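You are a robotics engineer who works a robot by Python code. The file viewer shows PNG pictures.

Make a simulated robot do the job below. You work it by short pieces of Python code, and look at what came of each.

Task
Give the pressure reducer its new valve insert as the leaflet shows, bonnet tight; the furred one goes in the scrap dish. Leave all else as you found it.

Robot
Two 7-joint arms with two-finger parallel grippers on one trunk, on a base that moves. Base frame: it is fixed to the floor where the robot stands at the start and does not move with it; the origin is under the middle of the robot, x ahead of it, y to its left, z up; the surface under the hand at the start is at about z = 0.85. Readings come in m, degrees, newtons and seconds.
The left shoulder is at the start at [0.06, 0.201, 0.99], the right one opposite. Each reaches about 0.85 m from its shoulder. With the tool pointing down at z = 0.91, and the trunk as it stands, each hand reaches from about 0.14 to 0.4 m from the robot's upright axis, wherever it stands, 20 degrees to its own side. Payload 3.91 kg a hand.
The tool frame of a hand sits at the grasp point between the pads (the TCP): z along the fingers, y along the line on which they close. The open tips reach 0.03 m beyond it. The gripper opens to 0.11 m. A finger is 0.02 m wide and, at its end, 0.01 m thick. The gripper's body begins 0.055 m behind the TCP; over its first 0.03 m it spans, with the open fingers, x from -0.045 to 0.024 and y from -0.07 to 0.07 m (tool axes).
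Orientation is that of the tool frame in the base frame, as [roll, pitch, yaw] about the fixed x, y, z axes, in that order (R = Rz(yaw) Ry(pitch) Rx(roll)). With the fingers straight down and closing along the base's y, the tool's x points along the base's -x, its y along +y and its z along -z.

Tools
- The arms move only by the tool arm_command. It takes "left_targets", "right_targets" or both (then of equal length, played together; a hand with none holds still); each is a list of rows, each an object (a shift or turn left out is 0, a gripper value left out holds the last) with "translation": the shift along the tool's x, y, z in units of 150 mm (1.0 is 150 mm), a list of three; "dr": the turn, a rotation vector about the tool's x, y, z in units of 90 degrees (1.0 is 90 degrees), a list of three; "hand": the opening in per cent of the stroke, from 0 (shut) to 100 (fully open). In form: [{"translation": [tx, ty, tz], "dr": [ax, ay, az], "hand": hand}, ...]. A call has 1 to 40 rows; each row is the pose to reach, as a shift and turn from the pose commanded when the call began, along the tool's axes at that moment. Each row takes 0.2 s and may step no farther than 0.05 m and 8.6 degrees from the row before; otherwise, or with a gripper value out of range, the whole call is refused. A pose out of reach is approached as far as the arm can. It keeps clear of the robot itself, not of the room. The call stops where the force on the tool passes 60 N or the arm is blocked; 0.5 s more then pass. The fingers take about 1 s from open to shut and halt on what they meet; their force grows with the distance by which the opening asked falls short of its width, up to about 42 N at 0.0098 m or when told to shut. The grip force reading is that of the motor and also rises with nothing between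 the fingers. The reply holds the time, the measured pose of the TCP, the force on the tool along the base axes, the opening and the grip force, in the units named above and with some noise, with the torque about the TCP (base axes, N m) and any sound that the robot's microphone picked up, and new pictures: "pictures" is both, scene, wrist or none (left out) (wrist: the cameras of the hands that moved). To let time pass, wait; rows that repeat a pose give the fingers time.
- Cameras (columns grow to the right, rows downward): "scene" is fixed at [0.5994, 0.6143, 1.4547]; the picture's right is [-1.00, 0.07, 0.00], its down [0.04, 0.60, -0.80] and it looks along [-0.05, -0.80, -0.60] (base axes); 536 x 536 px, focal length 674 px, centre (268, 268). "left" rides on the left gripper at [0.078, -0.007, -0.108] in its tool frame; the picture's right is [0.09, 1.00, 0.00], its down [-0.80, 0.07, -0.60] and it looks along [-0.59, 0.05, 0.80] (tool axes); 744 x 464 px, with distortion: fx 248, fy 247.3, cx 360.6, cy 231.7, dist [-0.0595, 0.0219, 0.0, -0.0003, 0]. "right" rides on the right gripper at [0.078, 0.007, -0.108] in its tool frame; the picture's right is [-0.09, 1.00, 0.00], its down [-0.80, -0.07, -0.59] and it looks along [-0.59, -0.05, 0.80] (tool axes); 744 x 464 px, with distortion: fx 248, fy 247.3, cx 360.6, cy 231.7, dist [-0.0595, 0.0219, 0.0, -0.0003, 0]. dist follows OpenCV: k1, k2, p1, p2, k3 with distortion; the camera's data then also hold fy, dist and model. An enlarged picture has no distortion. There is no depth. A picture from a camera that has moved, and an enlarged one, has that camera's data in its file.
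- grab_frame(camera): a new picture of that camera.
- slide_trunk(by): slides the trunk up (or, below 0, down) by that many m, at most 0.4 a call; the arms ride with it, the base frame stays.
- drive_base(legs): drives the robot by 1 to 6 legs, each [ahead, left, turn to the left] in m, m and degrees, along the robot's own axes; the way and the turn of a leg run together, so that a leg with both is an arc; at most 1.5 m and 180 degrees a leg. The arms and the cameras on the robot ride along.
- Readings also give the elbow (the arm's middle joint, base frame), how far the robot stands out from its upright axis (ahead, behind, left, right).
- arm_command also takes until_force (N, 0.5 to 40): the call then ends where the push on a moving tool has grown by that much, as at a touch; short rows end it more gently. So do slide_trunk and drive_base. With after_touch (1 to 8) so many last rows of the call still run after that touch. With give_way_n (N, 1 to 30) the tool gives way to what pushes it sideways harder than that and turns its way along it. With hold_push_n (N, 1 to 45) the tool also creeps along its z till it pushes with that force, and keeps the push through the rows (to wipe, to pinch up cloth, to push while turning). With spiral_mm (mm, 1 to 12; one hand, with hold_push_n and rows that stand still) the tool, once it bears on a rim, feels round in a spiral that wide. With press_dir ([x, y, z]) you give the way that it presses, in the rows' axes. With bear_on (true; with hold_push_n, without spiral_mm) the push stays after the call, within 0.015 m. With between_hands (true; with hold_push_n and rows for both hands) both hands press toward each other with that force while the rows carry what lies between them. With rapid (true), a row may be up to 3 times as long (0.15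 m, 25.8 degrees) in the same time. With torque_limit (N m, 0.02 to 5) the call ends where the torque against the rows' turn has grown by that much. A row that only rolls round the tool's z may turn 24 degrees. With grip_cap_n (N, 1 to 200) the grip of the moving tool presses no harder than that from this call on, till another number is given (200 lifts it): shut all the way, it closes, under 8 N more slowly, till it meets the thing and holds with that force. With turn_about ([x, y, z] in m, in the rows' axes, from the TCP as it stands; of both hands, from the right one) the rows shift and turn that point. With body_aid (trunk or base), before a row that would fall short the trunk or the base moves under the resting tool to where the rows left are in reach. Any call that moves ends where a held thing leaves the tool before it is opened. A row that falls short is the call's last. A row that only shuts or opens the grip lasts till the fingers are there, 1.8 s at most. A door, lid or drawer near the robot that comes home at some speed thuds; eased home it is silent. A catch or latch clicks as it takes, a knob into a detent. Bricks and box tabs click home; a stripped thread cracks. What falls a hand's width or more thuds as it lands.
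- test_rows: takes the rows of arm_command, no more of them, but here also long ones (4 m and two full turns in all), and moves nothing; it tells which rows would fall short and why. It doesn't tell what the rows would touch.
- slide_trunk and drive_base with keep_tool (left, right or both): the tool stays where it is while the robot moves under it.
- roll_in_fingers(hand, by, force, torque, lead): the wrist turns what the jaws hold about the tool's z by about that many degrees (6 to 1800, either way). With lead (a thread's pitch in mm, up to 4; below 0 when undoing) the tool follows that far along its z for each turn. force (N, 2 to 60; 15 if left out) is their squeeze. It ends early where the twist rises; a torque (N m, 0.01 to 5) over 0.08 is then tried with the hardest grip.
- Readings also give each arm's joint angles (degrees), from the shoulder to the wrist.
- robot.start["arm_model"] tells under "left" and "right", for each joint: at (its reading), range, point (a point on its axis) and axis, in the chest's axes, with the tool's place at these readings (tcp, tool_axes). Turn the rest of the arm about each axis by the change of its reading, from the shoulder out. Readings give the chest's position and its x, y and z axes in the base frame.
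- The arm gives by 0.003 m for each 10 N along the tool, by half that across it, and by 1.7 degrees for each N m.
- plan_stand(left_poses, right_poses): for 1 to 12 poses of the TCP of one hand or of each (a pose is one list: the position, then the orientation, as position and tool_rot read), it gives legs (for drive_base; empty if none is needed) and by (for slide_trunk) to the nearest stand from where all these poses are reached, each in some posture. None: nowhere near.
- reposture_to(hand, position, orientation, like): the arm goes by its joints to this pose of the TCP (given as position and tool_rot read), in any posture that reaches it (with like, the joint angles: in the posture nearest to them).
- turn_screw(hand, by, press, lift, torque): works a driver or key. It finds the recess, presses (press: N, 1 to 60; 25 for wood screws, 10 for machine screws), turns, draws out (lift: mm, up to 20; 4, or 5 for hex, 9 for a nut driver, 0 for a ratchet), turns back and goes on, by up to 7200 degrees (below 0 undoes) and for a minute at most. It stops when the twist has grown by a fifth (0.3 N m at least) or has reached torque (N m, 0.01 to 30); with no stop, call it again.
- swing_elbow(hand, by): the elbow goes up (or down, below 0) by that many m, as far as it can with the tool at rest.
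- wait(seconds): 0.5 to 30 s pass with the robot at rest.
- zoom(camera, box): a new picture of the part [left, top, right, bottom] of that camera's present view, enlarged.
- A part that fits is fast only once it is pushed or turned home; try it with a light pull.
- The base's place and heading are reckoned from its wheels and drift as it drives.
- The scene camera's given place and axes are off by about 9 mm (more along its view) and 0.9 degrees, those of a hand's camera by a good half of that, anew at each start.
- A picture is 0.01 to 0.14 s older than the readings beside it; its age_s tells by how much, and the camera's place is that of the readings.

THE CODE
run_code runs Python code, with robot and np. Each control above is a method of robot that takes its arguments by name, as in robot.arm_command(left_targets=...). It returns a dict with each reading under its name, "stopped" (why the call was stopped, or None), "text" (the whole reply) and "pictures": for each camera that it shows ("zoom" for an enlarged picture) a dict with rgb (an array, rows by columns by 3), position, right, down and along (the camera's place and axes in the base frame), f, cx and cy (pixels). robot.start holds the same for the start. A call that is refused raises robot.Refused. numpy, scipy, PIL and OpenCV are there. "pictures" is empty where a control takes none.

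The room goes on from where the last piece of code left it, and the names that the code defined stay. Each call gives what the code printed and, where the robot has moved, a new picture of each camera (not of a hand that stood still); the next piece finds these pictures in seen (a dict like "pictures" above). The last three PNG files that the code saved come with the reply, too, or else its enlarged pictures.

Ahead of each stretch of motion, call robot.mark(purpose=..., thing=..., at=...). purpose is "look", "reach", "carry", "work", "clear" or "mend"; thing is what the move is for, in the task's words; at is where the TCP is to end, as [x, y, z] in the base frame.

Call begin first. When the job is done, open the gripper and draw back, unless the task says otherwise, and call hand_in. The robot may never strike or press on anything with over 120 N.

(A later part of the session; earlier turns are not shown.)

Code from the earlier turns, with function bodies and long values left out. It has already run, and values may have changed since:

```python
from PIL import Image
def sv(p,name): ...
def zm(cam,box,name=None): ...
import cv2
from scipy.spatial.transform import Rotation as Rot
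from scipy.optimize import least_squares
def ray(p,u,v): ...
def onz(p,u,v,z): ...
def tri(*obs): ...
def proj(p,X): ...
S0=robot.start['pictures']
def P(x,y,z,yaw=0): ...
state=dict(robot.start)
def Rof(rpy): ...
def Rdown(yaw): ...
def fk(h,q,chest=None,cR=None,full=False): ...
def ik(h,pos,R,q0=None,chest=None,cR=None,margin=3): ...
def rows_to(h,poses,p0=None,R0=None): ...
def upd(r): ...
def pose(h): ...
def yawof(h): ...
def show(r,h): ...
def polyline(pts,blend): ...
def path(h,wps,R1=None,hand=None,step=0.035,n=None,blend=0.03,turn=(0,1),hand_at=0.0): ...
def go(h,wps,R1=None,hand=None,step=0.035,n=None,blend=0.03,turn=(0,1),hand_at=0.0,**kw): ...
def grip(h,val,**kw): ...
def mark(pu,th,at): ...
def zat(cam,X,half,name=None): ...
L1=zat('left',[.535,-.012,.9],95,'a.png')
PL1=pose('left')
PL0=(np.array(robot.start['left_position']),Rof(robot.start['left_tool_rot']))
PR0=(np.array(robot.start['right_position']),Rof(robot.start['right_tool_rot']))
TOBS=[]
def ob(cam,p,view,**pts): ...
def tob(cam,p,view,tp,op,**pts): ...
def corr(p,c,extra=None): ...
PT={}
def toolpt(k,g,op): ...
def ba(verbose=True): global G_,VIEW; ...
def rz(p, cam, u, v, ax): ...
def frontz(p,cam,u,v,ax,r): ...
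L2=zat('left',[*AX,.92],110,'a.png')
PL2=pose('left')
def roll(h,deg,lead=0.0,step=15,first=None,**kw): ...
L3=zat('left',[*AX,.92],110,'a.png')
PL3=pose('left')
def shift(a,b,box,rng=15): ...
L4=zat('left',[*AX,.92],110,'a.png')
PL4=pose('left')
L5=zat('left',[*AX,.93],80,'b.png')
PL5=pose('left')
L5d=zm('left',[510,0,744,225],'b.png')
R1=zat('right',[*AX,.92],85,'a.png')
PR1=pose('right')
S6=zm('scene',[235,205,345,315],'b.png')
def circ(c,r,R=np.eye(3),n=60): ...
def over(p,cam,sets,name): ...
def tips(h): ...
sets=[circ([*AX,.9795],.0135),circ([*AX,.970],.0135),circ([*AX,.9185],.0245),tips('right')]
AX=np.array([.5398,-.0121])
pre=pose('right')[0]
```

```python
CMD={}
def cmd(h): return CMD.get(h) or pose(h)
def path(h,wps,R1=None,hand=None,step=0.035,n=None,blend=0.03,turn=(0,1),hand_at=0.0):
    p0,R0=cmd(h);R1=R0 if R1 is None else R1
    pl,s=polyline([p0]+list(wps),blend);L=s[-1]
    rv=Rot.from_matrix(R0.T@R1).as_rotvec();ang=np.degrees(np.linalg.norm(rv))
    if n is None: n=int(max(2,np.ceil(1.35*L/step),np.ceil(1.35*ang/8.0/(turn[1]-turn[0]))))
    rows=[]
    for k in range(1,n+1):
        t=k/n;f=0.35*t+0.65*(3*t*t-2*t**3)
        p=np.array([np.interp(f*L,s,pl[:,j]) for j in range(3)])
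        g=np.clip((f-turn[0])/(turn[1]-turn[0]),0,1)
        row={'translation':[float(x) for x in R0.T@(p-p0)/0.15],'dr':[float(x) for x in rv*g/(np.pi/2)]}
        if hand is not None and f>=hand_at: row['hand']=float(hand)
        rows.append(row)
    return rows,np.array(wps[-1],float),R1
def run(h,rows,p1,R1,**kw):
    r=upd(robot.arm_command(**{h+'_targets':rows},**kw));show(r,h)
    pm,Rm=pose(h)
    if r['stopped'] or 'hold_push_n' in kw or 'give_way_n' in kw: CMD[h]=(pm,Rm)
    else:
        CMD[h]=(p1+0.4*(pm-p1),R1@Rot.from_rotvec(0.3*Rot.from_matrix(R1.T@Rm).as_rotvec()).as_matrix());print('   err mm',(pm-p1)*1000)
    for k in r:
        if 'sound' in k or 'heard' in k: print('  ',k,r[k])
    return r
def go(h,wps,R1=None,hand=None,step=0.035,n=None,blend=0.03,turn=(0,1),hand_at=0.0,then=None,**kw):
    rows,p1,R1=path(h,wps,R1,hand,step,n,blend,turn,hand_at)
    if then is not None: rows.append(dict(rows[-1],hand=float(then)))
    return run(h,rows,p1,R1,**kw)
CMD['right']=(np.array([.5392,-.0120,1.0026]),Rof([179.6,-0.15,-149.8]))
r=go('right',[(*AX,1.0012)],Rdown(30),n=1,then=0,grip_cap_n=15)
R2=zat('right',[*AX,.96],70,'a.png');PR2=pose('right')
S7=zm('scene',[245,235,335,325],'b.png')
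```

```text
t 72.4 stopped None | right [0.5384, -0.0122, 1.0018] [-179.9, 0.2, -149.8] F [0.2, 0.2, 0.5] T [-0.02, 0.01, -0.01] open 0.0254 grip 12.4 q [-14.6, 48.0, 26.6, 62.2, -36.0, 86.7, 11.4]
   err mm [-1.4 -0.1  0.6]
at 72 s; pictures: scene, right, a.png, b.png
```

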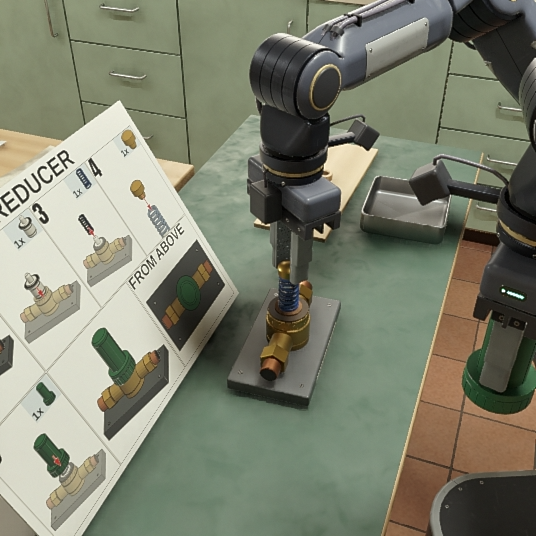

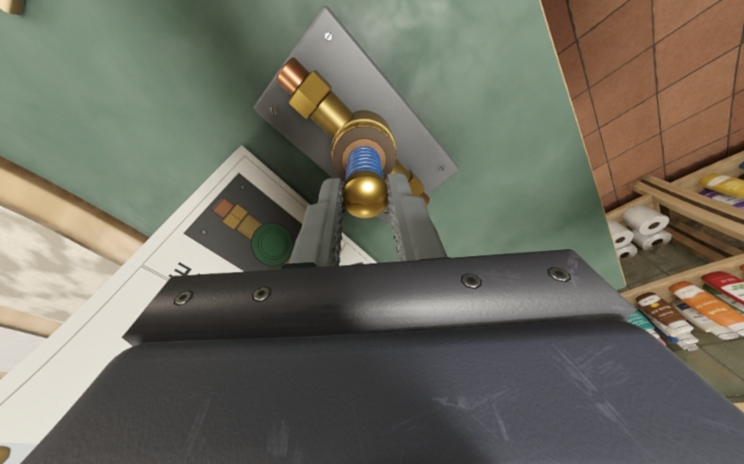

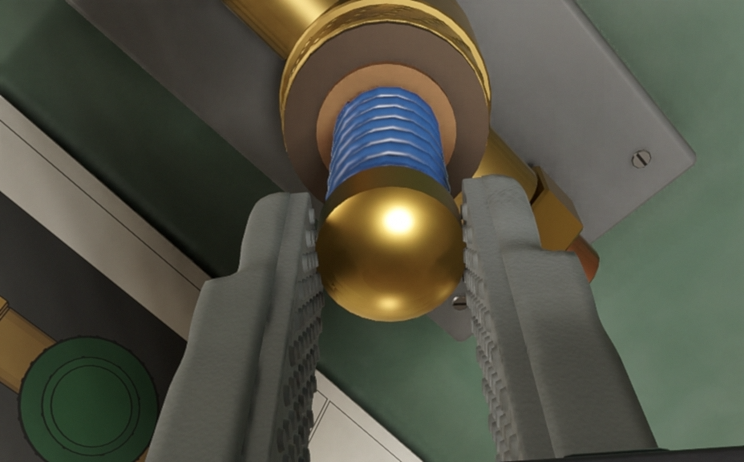

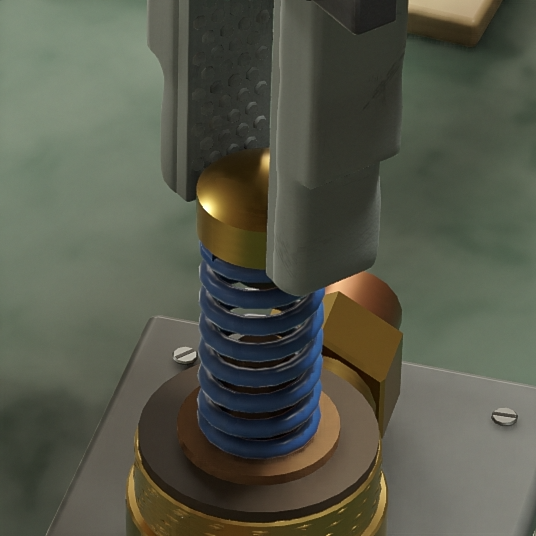

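```python
SEAT_PICK=pose('right')[0].copy();offS=np.array([.0012,.0002])
RG=PT['ring'][:2]
mark('carry','spring seat',[*(RG-offS),.90])
p0=cmd('right')[0]
r=go('right',[(p0[0],p0[1],1.05),(*(RG-offS),1.0),(*(RG-offS),.955)],Rdown(30),step=0.03,blend=0.025)
R3=zat('right',[*RG,.87],95,'a.png');PR3=pose('right')
S8=zm('scene',[285,115,365,195],'b.png')
```

```text
t 78.1 stopped None | right [0.4443, -0.4223, 0.9562] [180.0, 0.1, -149.8] F [-0.2, -0.1, -0.8] T [0.0, 0.0, -0.03] open 0.0254 grip 12.3 q [36.7, 19.8, 20.5, 86.8, -27.6, 70.0, -39.4]
   err mm [0.1924 0.6521 1.2   ]
at 78 s; pictures: scene, right, a.png, b.png
```

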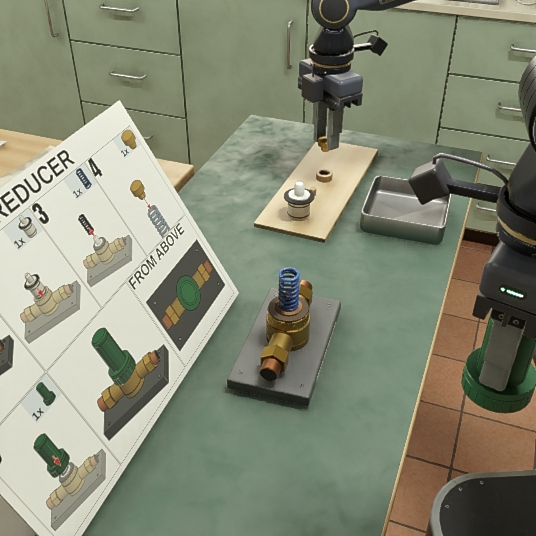

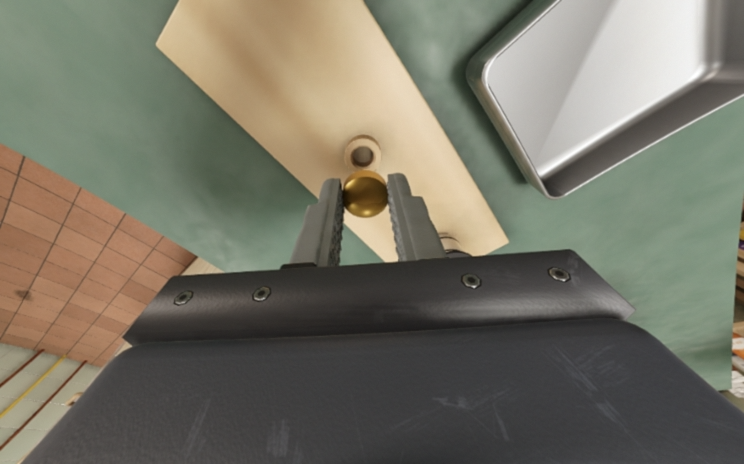

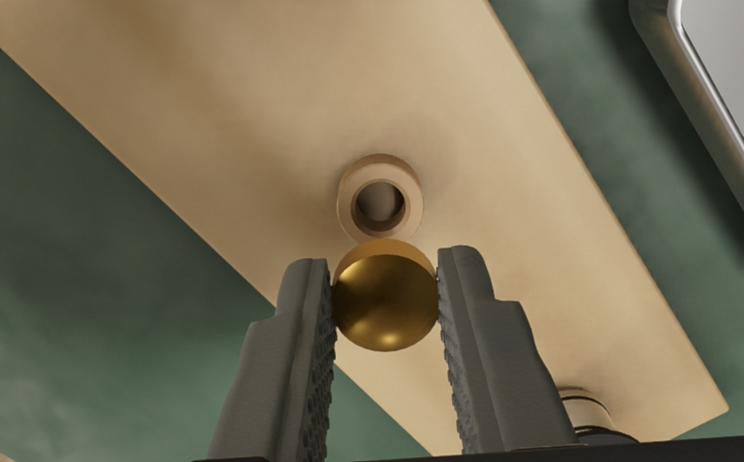

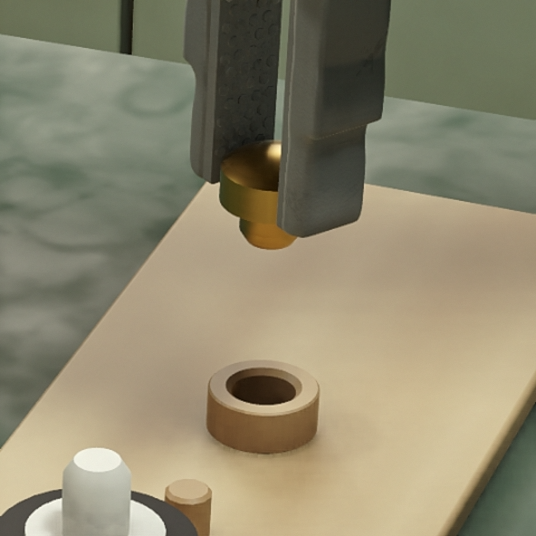

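```python
ob('right',R3,'R3',ring=(379.5,205,1.5),c1=(729,410,3))
ob('right',seen['right'],'R3',c3=(156,43,1.5))
ob('scene',S8,'S',ring=(263.5,386,1.5),peg=(188.5,491,1.5),itop=(97,459.5,1.5))
ba(False);print({k:PT[k] for k in('ring','peg','itop','c1')},VIEW['R3'])
p=pose('right')[0];c=p[:2]+offS;RG=PT['ring'][:2]
sets=[circ([*c,p[2]-.0223],.0132),circ([*c,p[2]-.0318],.0132),circ([*c,PT['ring'][2]],.010),tips('right'),circ([*c,p[2]-.0418],.006)]
over(R3,'right',sets,'a.png');over(S8,'scene',sets,'b.png')
```

```text
{'ring': array([ 0.4441, -0.423 ,  0.8681]), 'peg': array([ 0.47  , -0.3683,  0.8705]), 'itop': array([ 0.4997, -0.3054,  0.9171]), 'c1': array([ 0.4653, -0.2391,  0.8554])} [-0.0001  0.0004  0.0002 -0.0012  0.0001 -0.0005]
at 78 s; pictures: a.png, b.png
```

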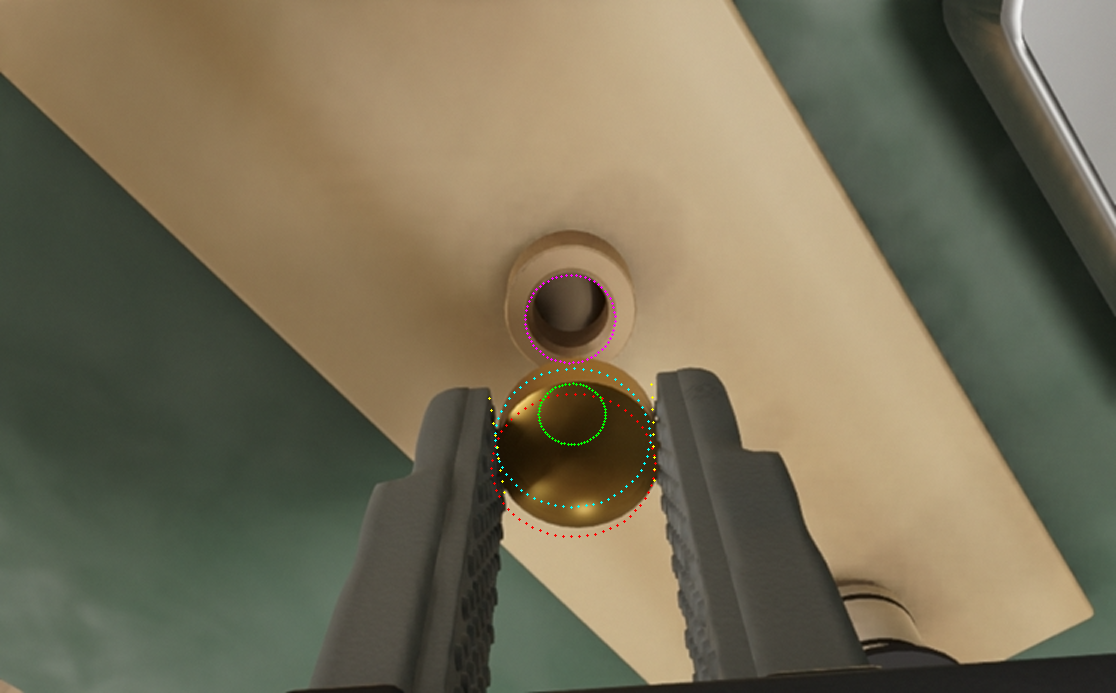

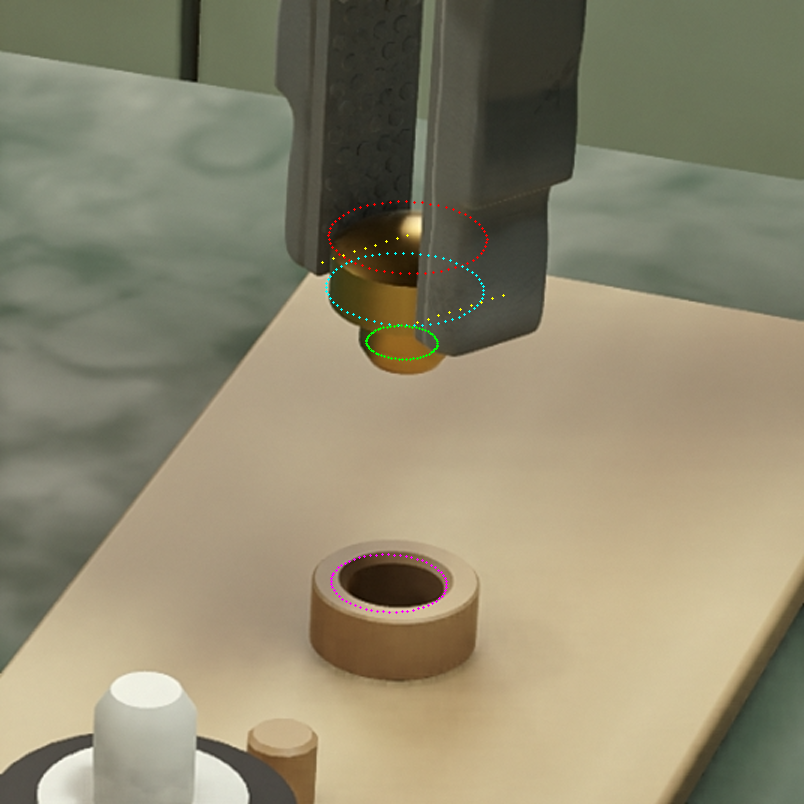

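```python
def camM(p): return np.array([p['right'],p['down'],p['along']]).T
for p,tp in [(S0['right'],PR0),(R1,PR1),(R2,PR2),(R3,PR3),(seen['right'],PR3),(S0['left'],PL0),(L1,PL1),(L2,PL2),(L3,PL3),(L4,PL4),(L5,PL5)]:
    print(tp[1].T@(np.array(p['position'])-tp[0]), tp[1].T@np.array(p['along']), tp[1].T@np.array(p['right']))
```

```text
[ 0.0765  0.0062 -0.1088] [-0.5899 -0.0527  0.8057] [-0.0885  0.9961  0.0004]
[ 0.0783  0.0072 -0.1083] [-0.592  -0.0503  0.8044] [-0.0873  0.9962 -0.0021]
[ 0.0765  0.0072 -0.1085] [-0.5949 -0.0535  0.802 ] [-0.0871  0.9962  0.0018]
[ 0.0784  0.0072 -0.1074] [-0.5933 -0.0539  0.8031] [-0.0891  0.996   0.0011]
[ 0.0784  0.0072 -0.1074] [-0.5933 -0.0539  0.8031] [-0.0891  0.996   0.0011]
[ 0.0769 -0.0052 -0.1082] [-0.5937  0.0516  0.8031] [0.0882 0.9961 0.0011]
[ 0.0777 -0.0072 -0.1077] [-0.5923  0.0533  0.8039] [0.0901 0.9959 0.0003]
[ 0.078  -0.008  -0.1105] [-0.5916  0.0533  0.8045] [ 0.0892  0.996  -0.0006]
[ 0.0791 -0.0064 -0.1077] [-0.5925  0.0521  0.8039] [0.0892 0.9961 0.0012]
[ 0.0772 -0.0063 -0.1079] [-0.5903  0.0523  0.8055] [ 0.0877  0.9961 -0.0005]
[ 0.0774 -0.006  -0.1089] [-0.592   0.0528  0.8041] [0.089  0.996  0.0001]
at 78 s; pictures: none, as the robot has not moved
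```

```python
for i in range(4):
    p=robot.grab_frame(camera='right')['pictures']['right'];print(p['position'],p['along'],p['right'])
def orth(M):
    U,_,Vt=np.linalg.svd(M);return U@Vt
MNT={}
for h,s in (('left',1),('right',-1)):
    al=np.array([-.5921,s*.0526,.8041]);ri=np.array([s*.0885,.9961,0]);MNT[h]=(np.array([.0778,-s*.0069,-.1082]),orth(np.array([ri,np.cross(al,ri),al]).T))
def tpose(h,p=None):
    p=robot.grab_frame(camera=h)['pictures'][h] if p is None else p
    R=orth(camM(p))@MNT[h][1].T;return np.array(p['position'])-R@MNT[h][0],R
for h,p in [('right',S0['right']),('right',R1),('right',R2),('right',R3),('left',S0['left']),('left',L1),('left',L2),('left',L3),('left',L4),('left',L5)]:
    t=tpose(h,p);print(h,t[0],Rot.from_matrix(t[1]).as_euler('xyz',degrees=True))
```

```text
[ 0.3728 -0.4556  1.0635] [ 0.5411  0.2526 -0.8021] [-0.424   0.9056 -0.0009]
[ 0.3728 -0.4556  1.0635] [ 0.5411  0.2526 -0.8021] [-0.424   0.9056 -0.0009]
[ 0.3728 -0.4556  1.0635] [ 0.5411  0.2526 -0.8021] [-0.424   0.9056 -0.0009]
[ 0.3728 -0.4556  1.0635] [ 0.5411  0.2526 -0.8021] [-0.424   0.9056 -0.0009]
right [ 0.2863 -0.4272  1.0972] [179.9066  -0.059  179.9984]
right [ 0.5385 -0.0119  1.0334] [-179.7157   -0.0158 -150.2326]
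right [ 0.5398 -0.0112  1.0024] [-179.7781    0.393  -149.7192]
right [ 0.4439 -0.4224  0.9556] [-179.9324    0.1893 -149.8329]
left [ 0.4424 -0.0603  1.0664] [179.9545   0.0089 179.9805]
left [ 0.5336 -0.0113  1.0478] [-179.9844   -0.1826  134.8913]
left [ 0.5394 -0.0118  0.9624] [179.9734   0.2641 135.3374]
left [ 0.5393 -0.0122  0.9626] [ 179.9659    0.2288 -104.7596]
left [ 0.5403 -0.0117  0.9737] [179.7843  -0.1312 -23.6439]
left [ 0.5407 -0.0124  1.078 ] [-179.9918    0.0944  -35.6697]
at 78 s; pictures: none, as the robot has not moved
```

```python
def pose(h): return tpose(h)
rep={id(PL0):tpose('left',S0['left']),id(PR0):tpose('right',S0['right']),id(PL1):tpose('left',L1),id(PR1):tpose('right',R1)}
TOBS[:]=[o[:3]+(rep.get(id(o[3]),o[3]),)+o[4:] for o in TOBS]
ba()
def fitc(p,cam,pts,z):
    # circle through picture points lying at height z
    X=np.array([onz(corr(p,cam),u,v,z)[:2] for u,v in pts]);A=np.c_[2*X,np.ones(len(X))]
    s=np.linalg.lstsq(A,(X**2).sum(1),rcond=None)[0];return s[:2],np.sqrt(s[2]+s[:2]@s[:2])
p=pose('right')[0];zs=tpose('right',R2)[0][2]-.9795
print('tcp',p)
print('seat',fitc(R3,'right',[(385,254),(384,351.5),(332.5,303),(438.5,299),(347,268),(422,266),(348,338),(423,335)],p[2]-zs))
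print('ring',onz(corr(R3,'right'),379.5,205,PT['ring'][2]))
print('scene: seat',rz(S8,'scene',219.5,170,p[:2]),'spigot',rz(S8,'scene',239.5,224,p[:2]),'ring',rz(S8,'scene',207,390,p[:2]),rz(S8,'scene',320,390,p[:2]))
```

```text
cost 28.55747750471551 297 124
{'scene': array([ 0.0006, -0.0022,  0.0142, -0.0047, -0.0091, -0.0068]), 'left': array([-0.001 ,  0.0016, -0.0049,  0.0016,  0.0044, -0.0024]), 'right': array([-0.003 ,  0.0044,  0.0105, -0.002 ,  0.0024,  0.0033])} [ 0.0094  0.0301  0.0231 -0.0636  0.0456  0.0249  0.0006]
btop [ 0.5401 -0.0117  0.9903] [0.0005 0.0006 0.0014]
c1 [ 0.4652 -0.2388  0.8562] [0.0007 0.0008 0.0013]
c2 [ 0.5718 -0.2893  0.8562] [0.001  0.0015 0.0014]
c3 [ 0.4356 -0.5784  0.8562] [0.0009 0.0011 0.0014]
c4 [ 0.3293 -0.5277  0.8562] [0.0011 0.0014 0.0014]
itop [ 0.4996 -0.3049  0.9177] [0.0005 0.0007 0.0012]
lc [ 0.5987 -0.1201  0.8547] [0.0005 0.0005 0.0015]
lf [ 0.6055 -0.1131  0.8609] [0.0004 0.0004 0.0013]
ls [ 0.6258 -0.1025  0.8857] [0.0007 0.0004 0.0015]
peg [ 0.4696 -0.3682  0.871 ] [0.0005 0.0006 0.0012]
ring [ 0.4438 -0.4231  0.8687] [0.0006 0.0005 0.0012]
s1 [ 0.4798 -0.0697  0.8701] [0.0003 0.0003 0.0011]
s2 [0.5998 0.0454 0.8701] [0.0004 0.0003 0.0012]
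s3 [0.5305 0.0707 0.8702] [0.0003 0.0004 0.0012]
s4 [ 0.549  -0.0947  0.8702] [0.0003 0.0003 0.0011]
res ('R1', 'fmm') [-0.0183 -2.1708]
centre [ 0.5398 -0.0121  0.8702]
tcp [ 0.4439 -0.4224  0.9556]
seat (array([ 0.4446, -0.4221]), np.float64(0.0131965226250007))
ring [ 0.4432 -0.4236  0.8687]
scene: seat (0.0142, 0.9302) spigot (0.0085, 0.9154) ring (0.0147, 0.8674) (-0.0145, 0.8689)
at 78 s; pictures: none, as the robot has not moved
```

```python
offS=np.array([.0007,.0003]);RG=np.array([.4436,-.4233]);CMD['right']=pose('right')
t=RG-offS
mark('carry','spring seat',[*t,.901])
r=go('right',[(*t,.925),(*t,.8995)],Rdown(30),step=0.008,until_force=3)
print(pose('right')[0])
R4=zat('right',[*RG,.87],95,'a.png')
S9=zm('scene',[295,140,355,200],'b.png')
```

```text
t 81.3 stopped stopped in row 10 (right hand): the force on the tool changed by as much as was asked; the commanded pose now lies on the row's line, as far along as the tool got | right [0.4437, -0.4247, 0.9007] [180.0, 0.2, -150.2] F [1.4, 1.5, 1.2] T [0.03, -0.01, -0.04] open 0.0254 grip 12.0 q [37.6, 23.8, 18.5, 90.8, -29.6, 62.0, -37.8]
[ 0.4433 -0.4236  0.9027]
at 81 s; pictures: scene, right, a.png, b.png
```

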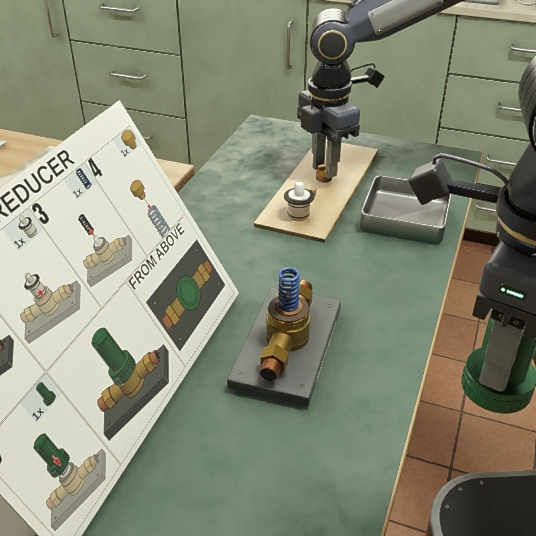

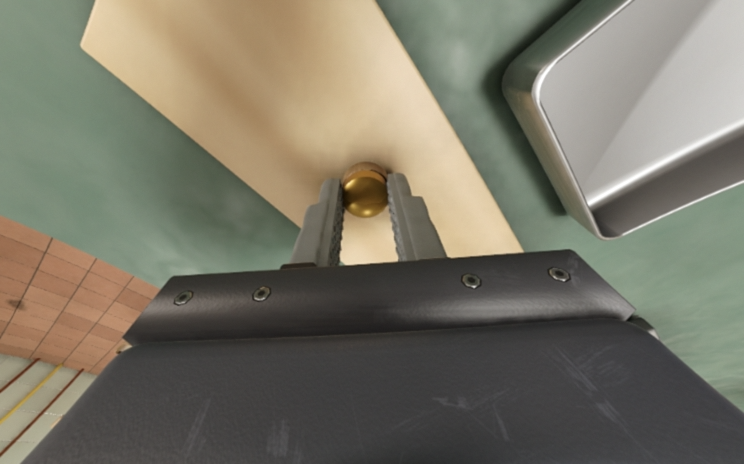

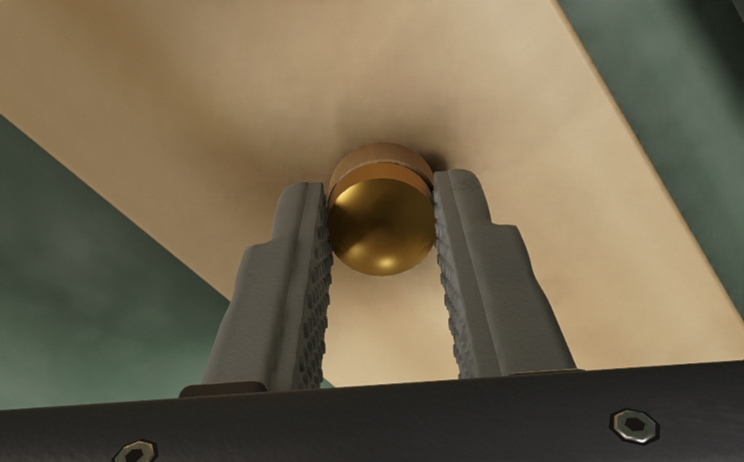

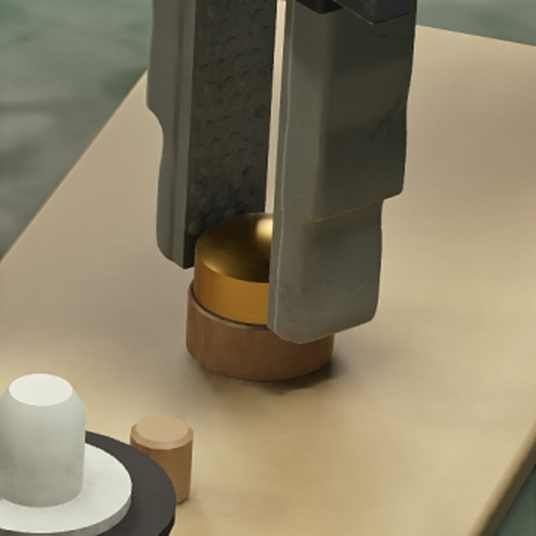

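```python
SEAT_PUT=pose('right')[0].copy()
mark('clear','spring seat',[*SEAT_PUT[:2],.96])
r=grip('right',36)
S10=zm('scene',[295,140,355,200],'c.png');R4b=zat('right',[*RG,.87],95)
mark('reach','spring',[*AX,.975])
p0=cmd('right')[0]
r=go('right',[(p0[0],p0[1],.985),(*AX,1.055),(*AX,.975)],Rdown(30),step=0.036,blend=0.035)
R5=zat('right',[*AX,.95],75,'a.png')
S11=zm('scene',[245,245,335,335],'b.png')
print(pose('right')[0])
```

```text
t 82.1 stopped None | right [0.4436, -0.4242, 0.9008] [179.9, 0.1, -150.3] F [0.1, 0.1, -0.2] T [0.02, -0.01, 0.0] open 0.0397 grip 0.1 q [37.5, 23.8, 18.5, 90.9, -29.6, 62.1, -37.7]
t 87.7 stopped None | right [0.541, -0.0135, 0.9729] [-180.0, -0.1, -150.0] F [0.3, 0.3, -0.2] T [-0.05, -0.03, -0.03] open 0.0397 grip 0.0 q [-13.2, 49.5, 26.4, 65.2, -36.8, 82.9, 12.4]
   err mm [ 0.4464  1.427  -2.1125]
[ 0.5402 -0.0107  0.9729]
at 88 s; pictures: scene, right, c.png, a.png, b.png
```

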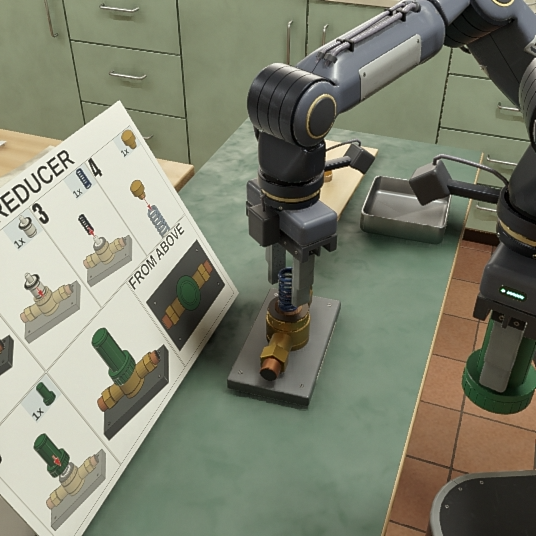

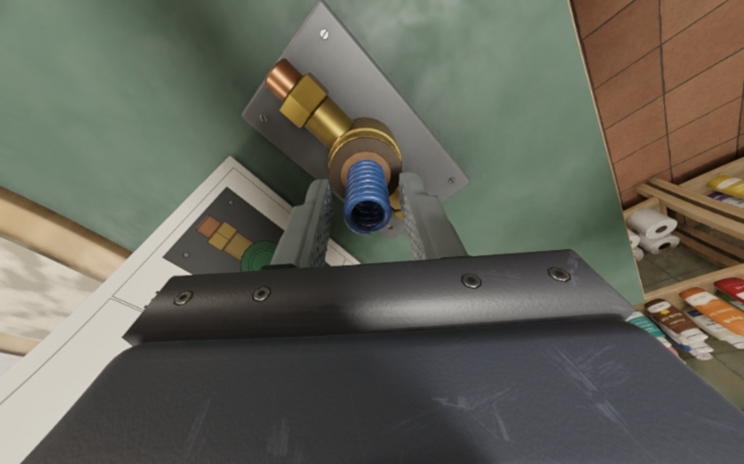

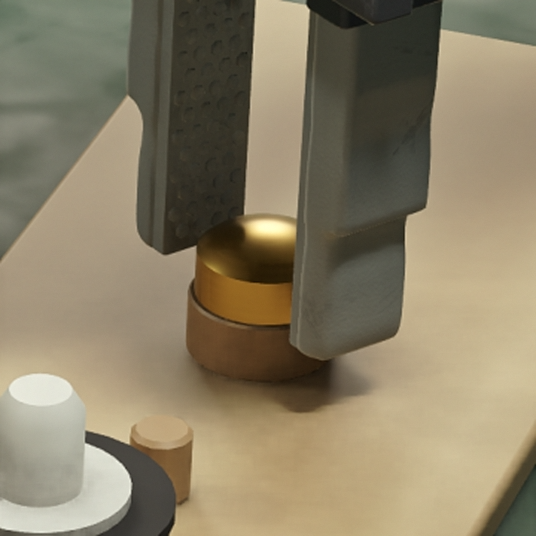

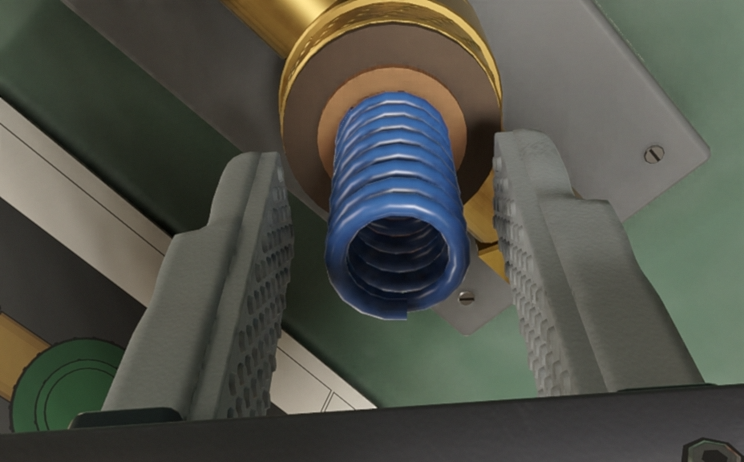

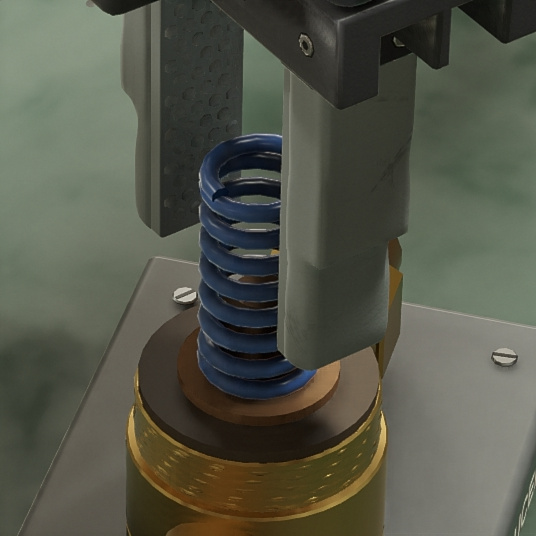

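```python
def pose(h):
    p,R=tpose(h);p2=np.array(state[h+'_position']);R2_=Rof(state[h+'_tool_rot'])
    return (p+p2)/2,orth(R+R2_)
ob('right',R5,'R5',s3=(654,154),s2=(466,298))
ob('right',seen['right'],'R5',s1=(324.5,34.3,.6),s4=(263.3,118,.6))
pa=pose('right')[0]
r=grip('right',0,grip_cap_n=15)
SPR_PICK=(pa+pose('right')[0])/2;print(SPR_PICK)
CMD['right']=((SPR_PICK+CMD['right'][0])/2,CMD['right'][1])
BOX=[246,105,486,255]
R6=zm('right',BOX,'c.png')
assert 0.02<r['right_opening']<0.028
PG=PT['peg'][:2]+np.array([-.0002,-.0002])
mark('carry','spring',[*PG,.909])
p0=cmd('right')[0]
r=go('right',[(p0[0],p0[1],1.035),(*PG,1.02),(*PG,.965)],Rdown(30),step=0.03,blend=0.025)
R7=zm('right',BOX,'a.png')
S12=zm('scene',[275,125,355,205],'b.png')
```

```text
t 89.5 stopped None | right [0.5405, -0.0133, 0.9728] [-180.0, -0.5, -150.0] F [-1.1, 0.1, -0.4] T [-0.04, 0.0, -0.01] open 0.0242 grip 12.1 q [-13.2, 49.6, 26.4, 64.9, -36.7, 83.4, 12.2]
[ 0.5407 -0.0128  0.9729]
t 94.1 stopped None | right [0.4696, -0.3694, 0.9644] [179.9, -0.5, -150.0] F [1.1, 0.3, -1.0] T [0.01, 0.03, -0.03] open 0.0242 grip 12.8 q [29.7, 22.3, 22.7, 85.8, -29.9, 73.0, -29.9]
   err mm [ 0.2806 -0.1897 -1.0767]
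at 94 s; pictures: scene, right, c.png, a.png, b.png
```

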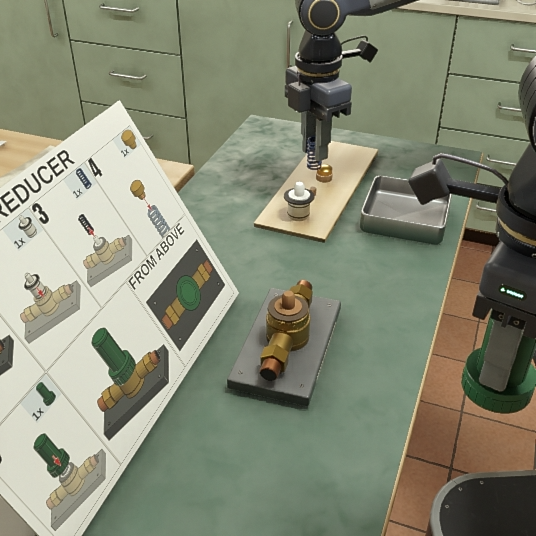

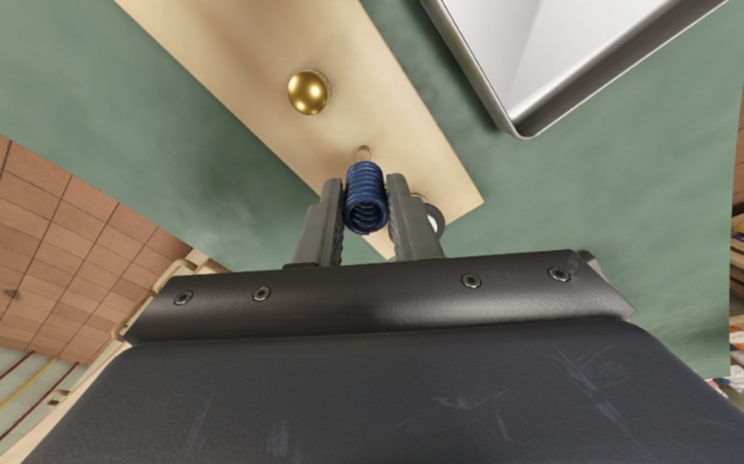

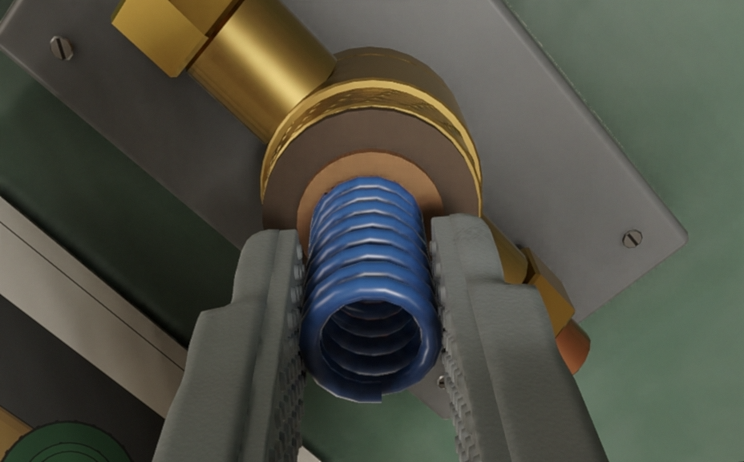

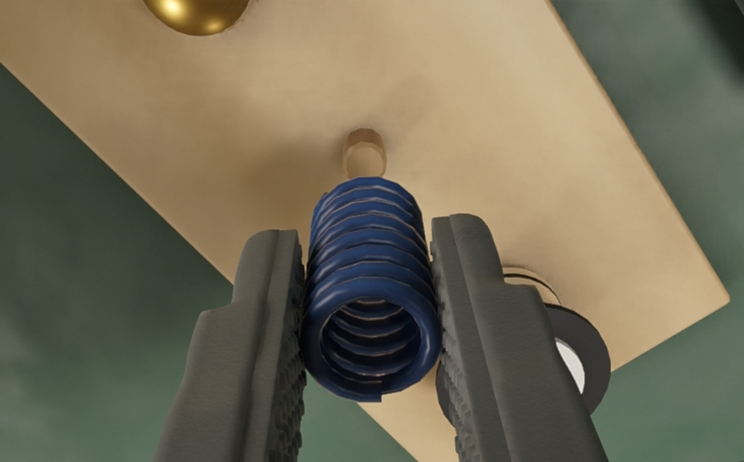

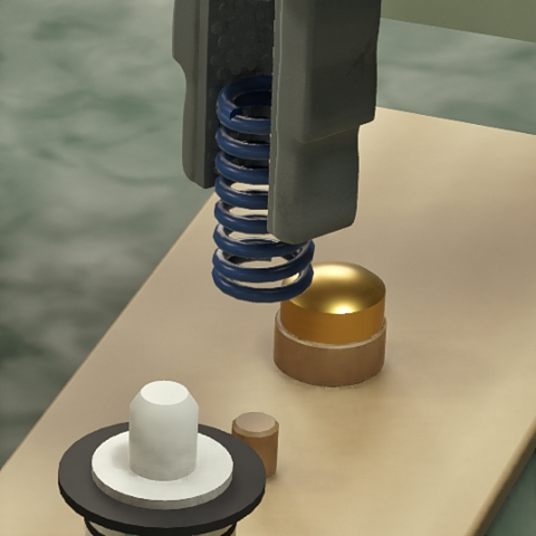

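```python
tp=tpose('right',R7);pg=onz(corr(R7,'right'),365,163,PT['peg'][2]);print('peg',pg,'rel',pg-tp[0])
c,rr=fitc(R7,'right',[(368,177),(340,184),(396,183),(320,201),(415,200)],tp[0][2]-.0505);print('spring foot',c,rr)
c2,rr=fitc(R7,'right',[(301,342),(441,335),(365,402),(320,387),(425,378)],tp[0][2]-.005);print('spring top',c2,rr)
offP=np.array([-.0003,.0005])
t=(pg[:2]+PG)/2-offP;print(t)
assert np.linalg.norm(t-PG)<0.002
mark('carry','spring',[*t,.909])
r=go('right',[(*t,.94),(*t,.906)],Rdown(30),step=0.008,until_force=3)
print(pose('right')[0])
R8=zm('right',BOX,'a.png')
S13=zm('scene',[280,145,350,215],'b.png')
```

```text
peg [ 0.4697 -0.3673  0.871 ] rel [-0.0001  0.0004 -0.0925]
spring foot [ 0.4707 -0.3668] 0.01266119355201289
spring top [ 0.4715 -0.3669] 0.012102715263147051
[ 0.4698 -0.3683]
t 97.2 stopped stopped in row 10 (right hand): the force on the tool changed by as much as was asked; the commanded pose now lies on the row's line, as far along as the tool got | right [0.4703, -0.3702, 0.9105] [-180.0, -0.4, -150.0] F [-0.2, -0.1, 0.6] T [0.01, 0.0, 0.02] open 0.0242 grip 12.4 q [30.5, 26.0, 20.6, 90.2, -32.1, 64.8, -28.2]
[ 0.4702 -0.3702  0.9107]
at 97 s; pictures: scene, right, a.png, b.png
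```

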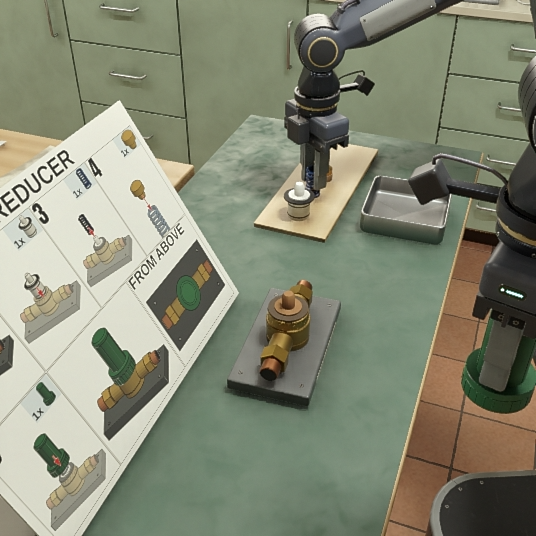

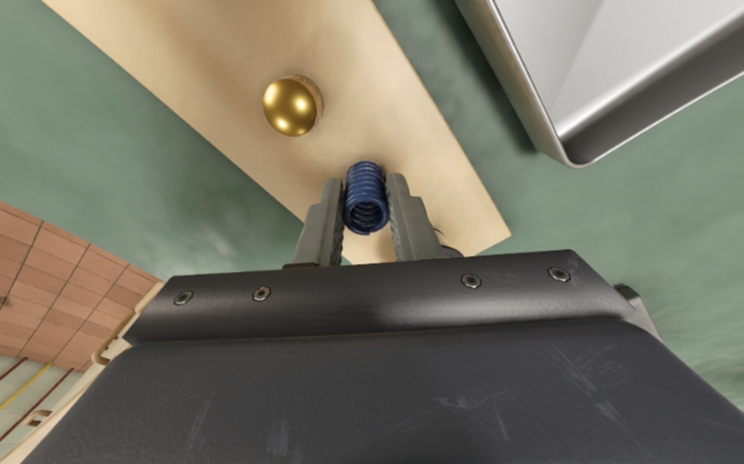

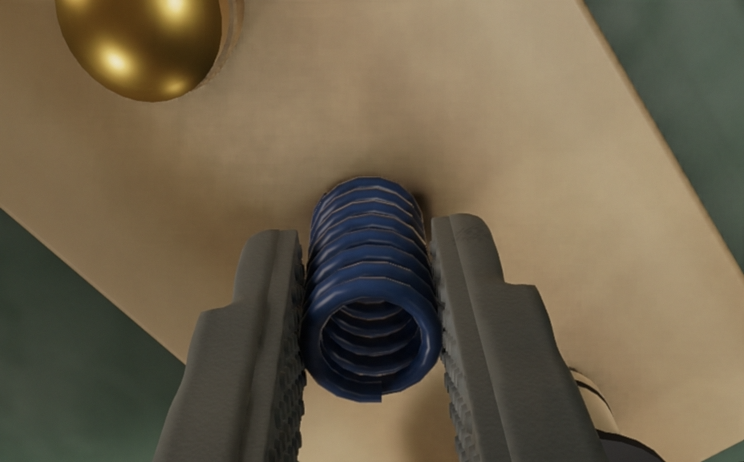

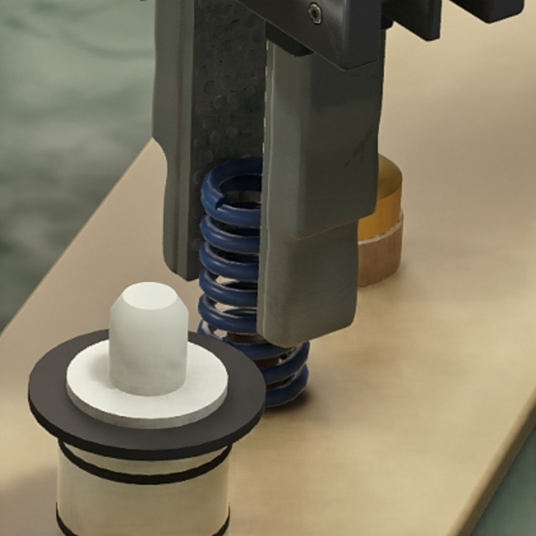

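```python
pa=pose('right')[0].copy()
mark('clear','spring',[*pa[:2],.97])
r=grip('right',33)
SPR_PUT=(pa+pose('right')[0])/2;CMD['right']=(SPR_PUT,CMD['right'][1]);print(SPR_PUT)
Sold=zm('scene',[255,275,325,345],'c.png')
mark('reach','furred valve insert',[*AX,.955])
p0=cmd('right')[0]
r=go('right',[(p0[0],p0[1],1.0),(*AX,1.02),(*AX,.9555)],Rdown(30),step=0.034,blend=0.03)
R9=zm('right',BOX,'a.png')
S14=zm('scene',[245,255,335,345],'b.png')
print(pose('right')[0])
```

```text
t 97.8 stopped None | right [0.4692, -0.3677, 0.9101] [-179.8, -0.1, -149.9] F [1.0, 0.1, 0.1] T [0.0, 0.0, -0.01] open 0.0364 grip 0.1 q [30.6, 25.7, 20.6, 90.7, -32.1, 64.2, -28.1]
[ 0.4698 -0.3694  0.9106]
t 102.2 stopped None | right [0.54, -0.0105, 0.9577] [179.8, 0.1, -150.0] F [0.5, -0.1, -0.5] T [0.0, -0.03, 0.03] open 0.0364 grip 0.1 q [-13.0, 50.0, 25.7, 67.1, -36.8, 80.3, 13.1]
   err mm [0.0455 1.911  2.1012]
[ 0.5398 -0.0102  0.9576]
at 102 s; pictures: scene, right, c.png, a.png, b.png
```

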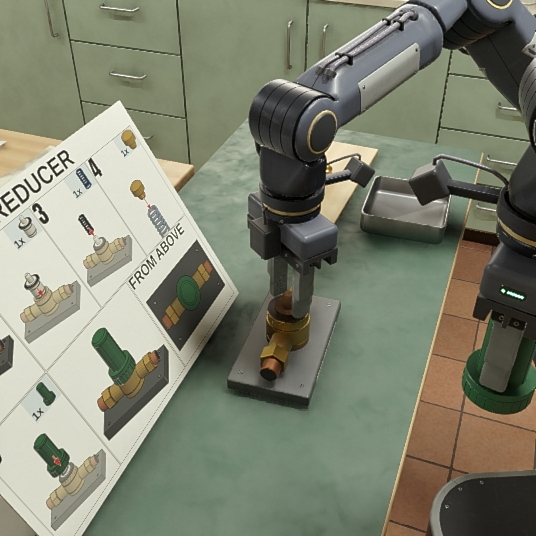

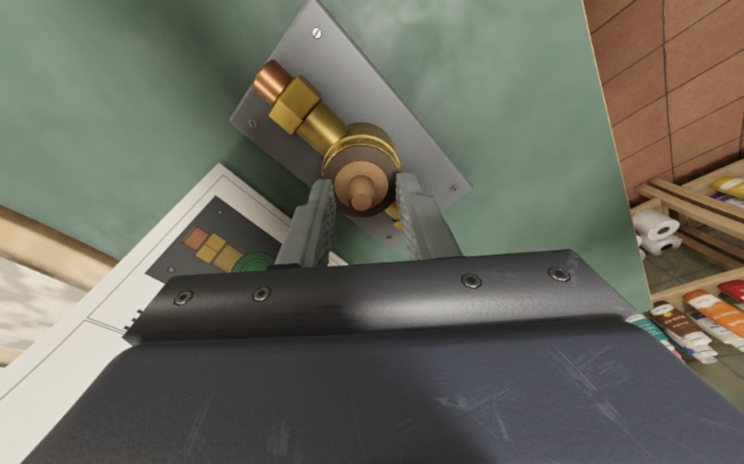

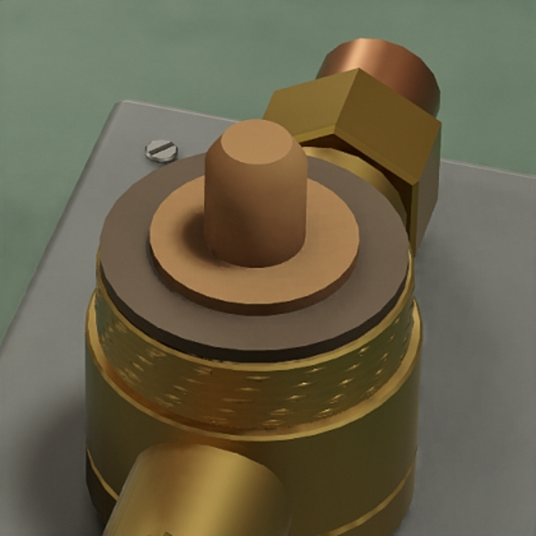

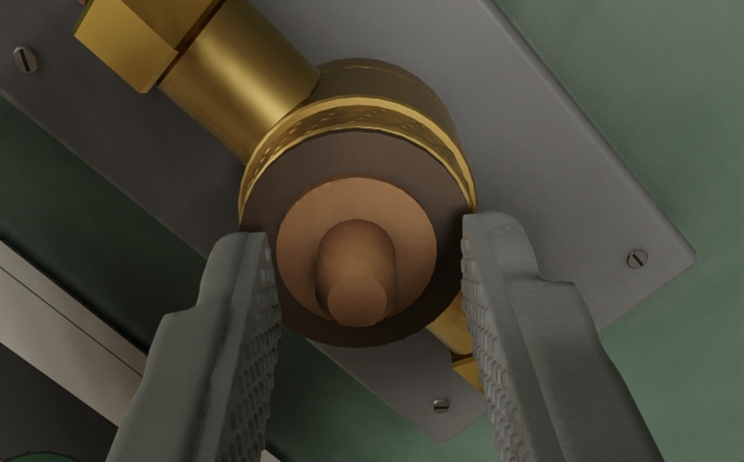

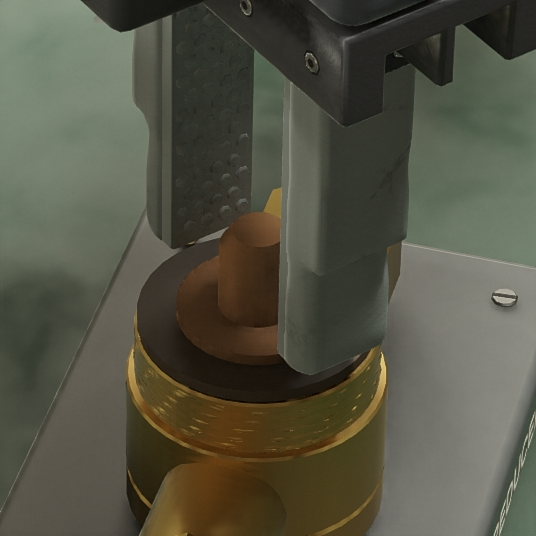

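```python
def pnp(h,obs):
    # true tool pose from known points; obs: (picture,name,u,v,sigma)
    p0=obs[0][0];t0=tpose(h,p0);pm,Rm=pose(h)
    def cam(p,x):
        D=Rot.from_rotvec(x[3:]).as_matrix();q=corr(p,h);q['position']=t0[0]+x[:3]+D@(q['position']-t0[0])
        for k in('right','down','along'): q[k]=D@q[k]
        return q
    def f(x):
        D=Rot.from_rotvec(x[3:]).as_matrix()
        return np.concatenate([(proj(cam(p,x),PT[k])[0]-(u,v))/s for p,k,u,v,s in obs]+[(t0[0]+x[:3]-pm)/.001,Rot.from_matrix(D@t0[1]@Rm.T).as_rotvec()/.002])
    s=least_squares(f,np.zeros(6),x_scale=.001);R=Rot.from_rotvec(s.x[3:]).as_matrix()@t0[1]
    print('pnp',t0[0]+s.x[:3],Rot.from_matrix(R).as_euler('xyz',degrees=True),'cost',round(s.cost,2))
    return (t0[0]+s.x[:3],R),(lambda p:cam(p,s.x))
tp,cf=pnp('right',[(R9,'s4',25.5,59.5,1),(R9,'s3',637,259,1),(R9,'s2',441,405.5,1),(seen['right'],'s1',317,33.3,.6)])
X,e=tri((cf(R9),357,302),(corr(Sold,'scene'),258,141));print('old stem top',X,e);OLDTOP=X
print('foot',frontz(Sold,'scene',256,267,AX,.008))
CMD['right']=((tp[0]+CMD['right'][0])/2,CMD['right'][1])
r=go('right',[(*AX,.9545)],Rdown(30),n=1,then=0,grip_cap_n=200)
R10=zm('right',BOX,'a.png')
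S15=zm('scene',[245,255,335,345],'b.png')
```

```text
pnp [ 0.5389 -0.0108  0.9573] [ 179.8345    0.0776 -150.0385] cost 1.86
old stem top [ 0.54   -0.0125  0.9396] [0.0002, 0.0002]
foot 0.9209
t 103.1 stopped None | right [0.54, -0.0124, 0.9549] [-179.7, 0.4, -150.1] F [1.0, -0.4, -0.4] T [-0.01, -0.03, -0.02] open 0.014 grip 41.6 q [-12.8, 49.7, 25.6, 68.0, -37.1, 79.5, 13.3]
   err mm [ 0.2914 -0.2954  0.7291]
at 103 s; pictures: scene, right, a.png, b.png
```

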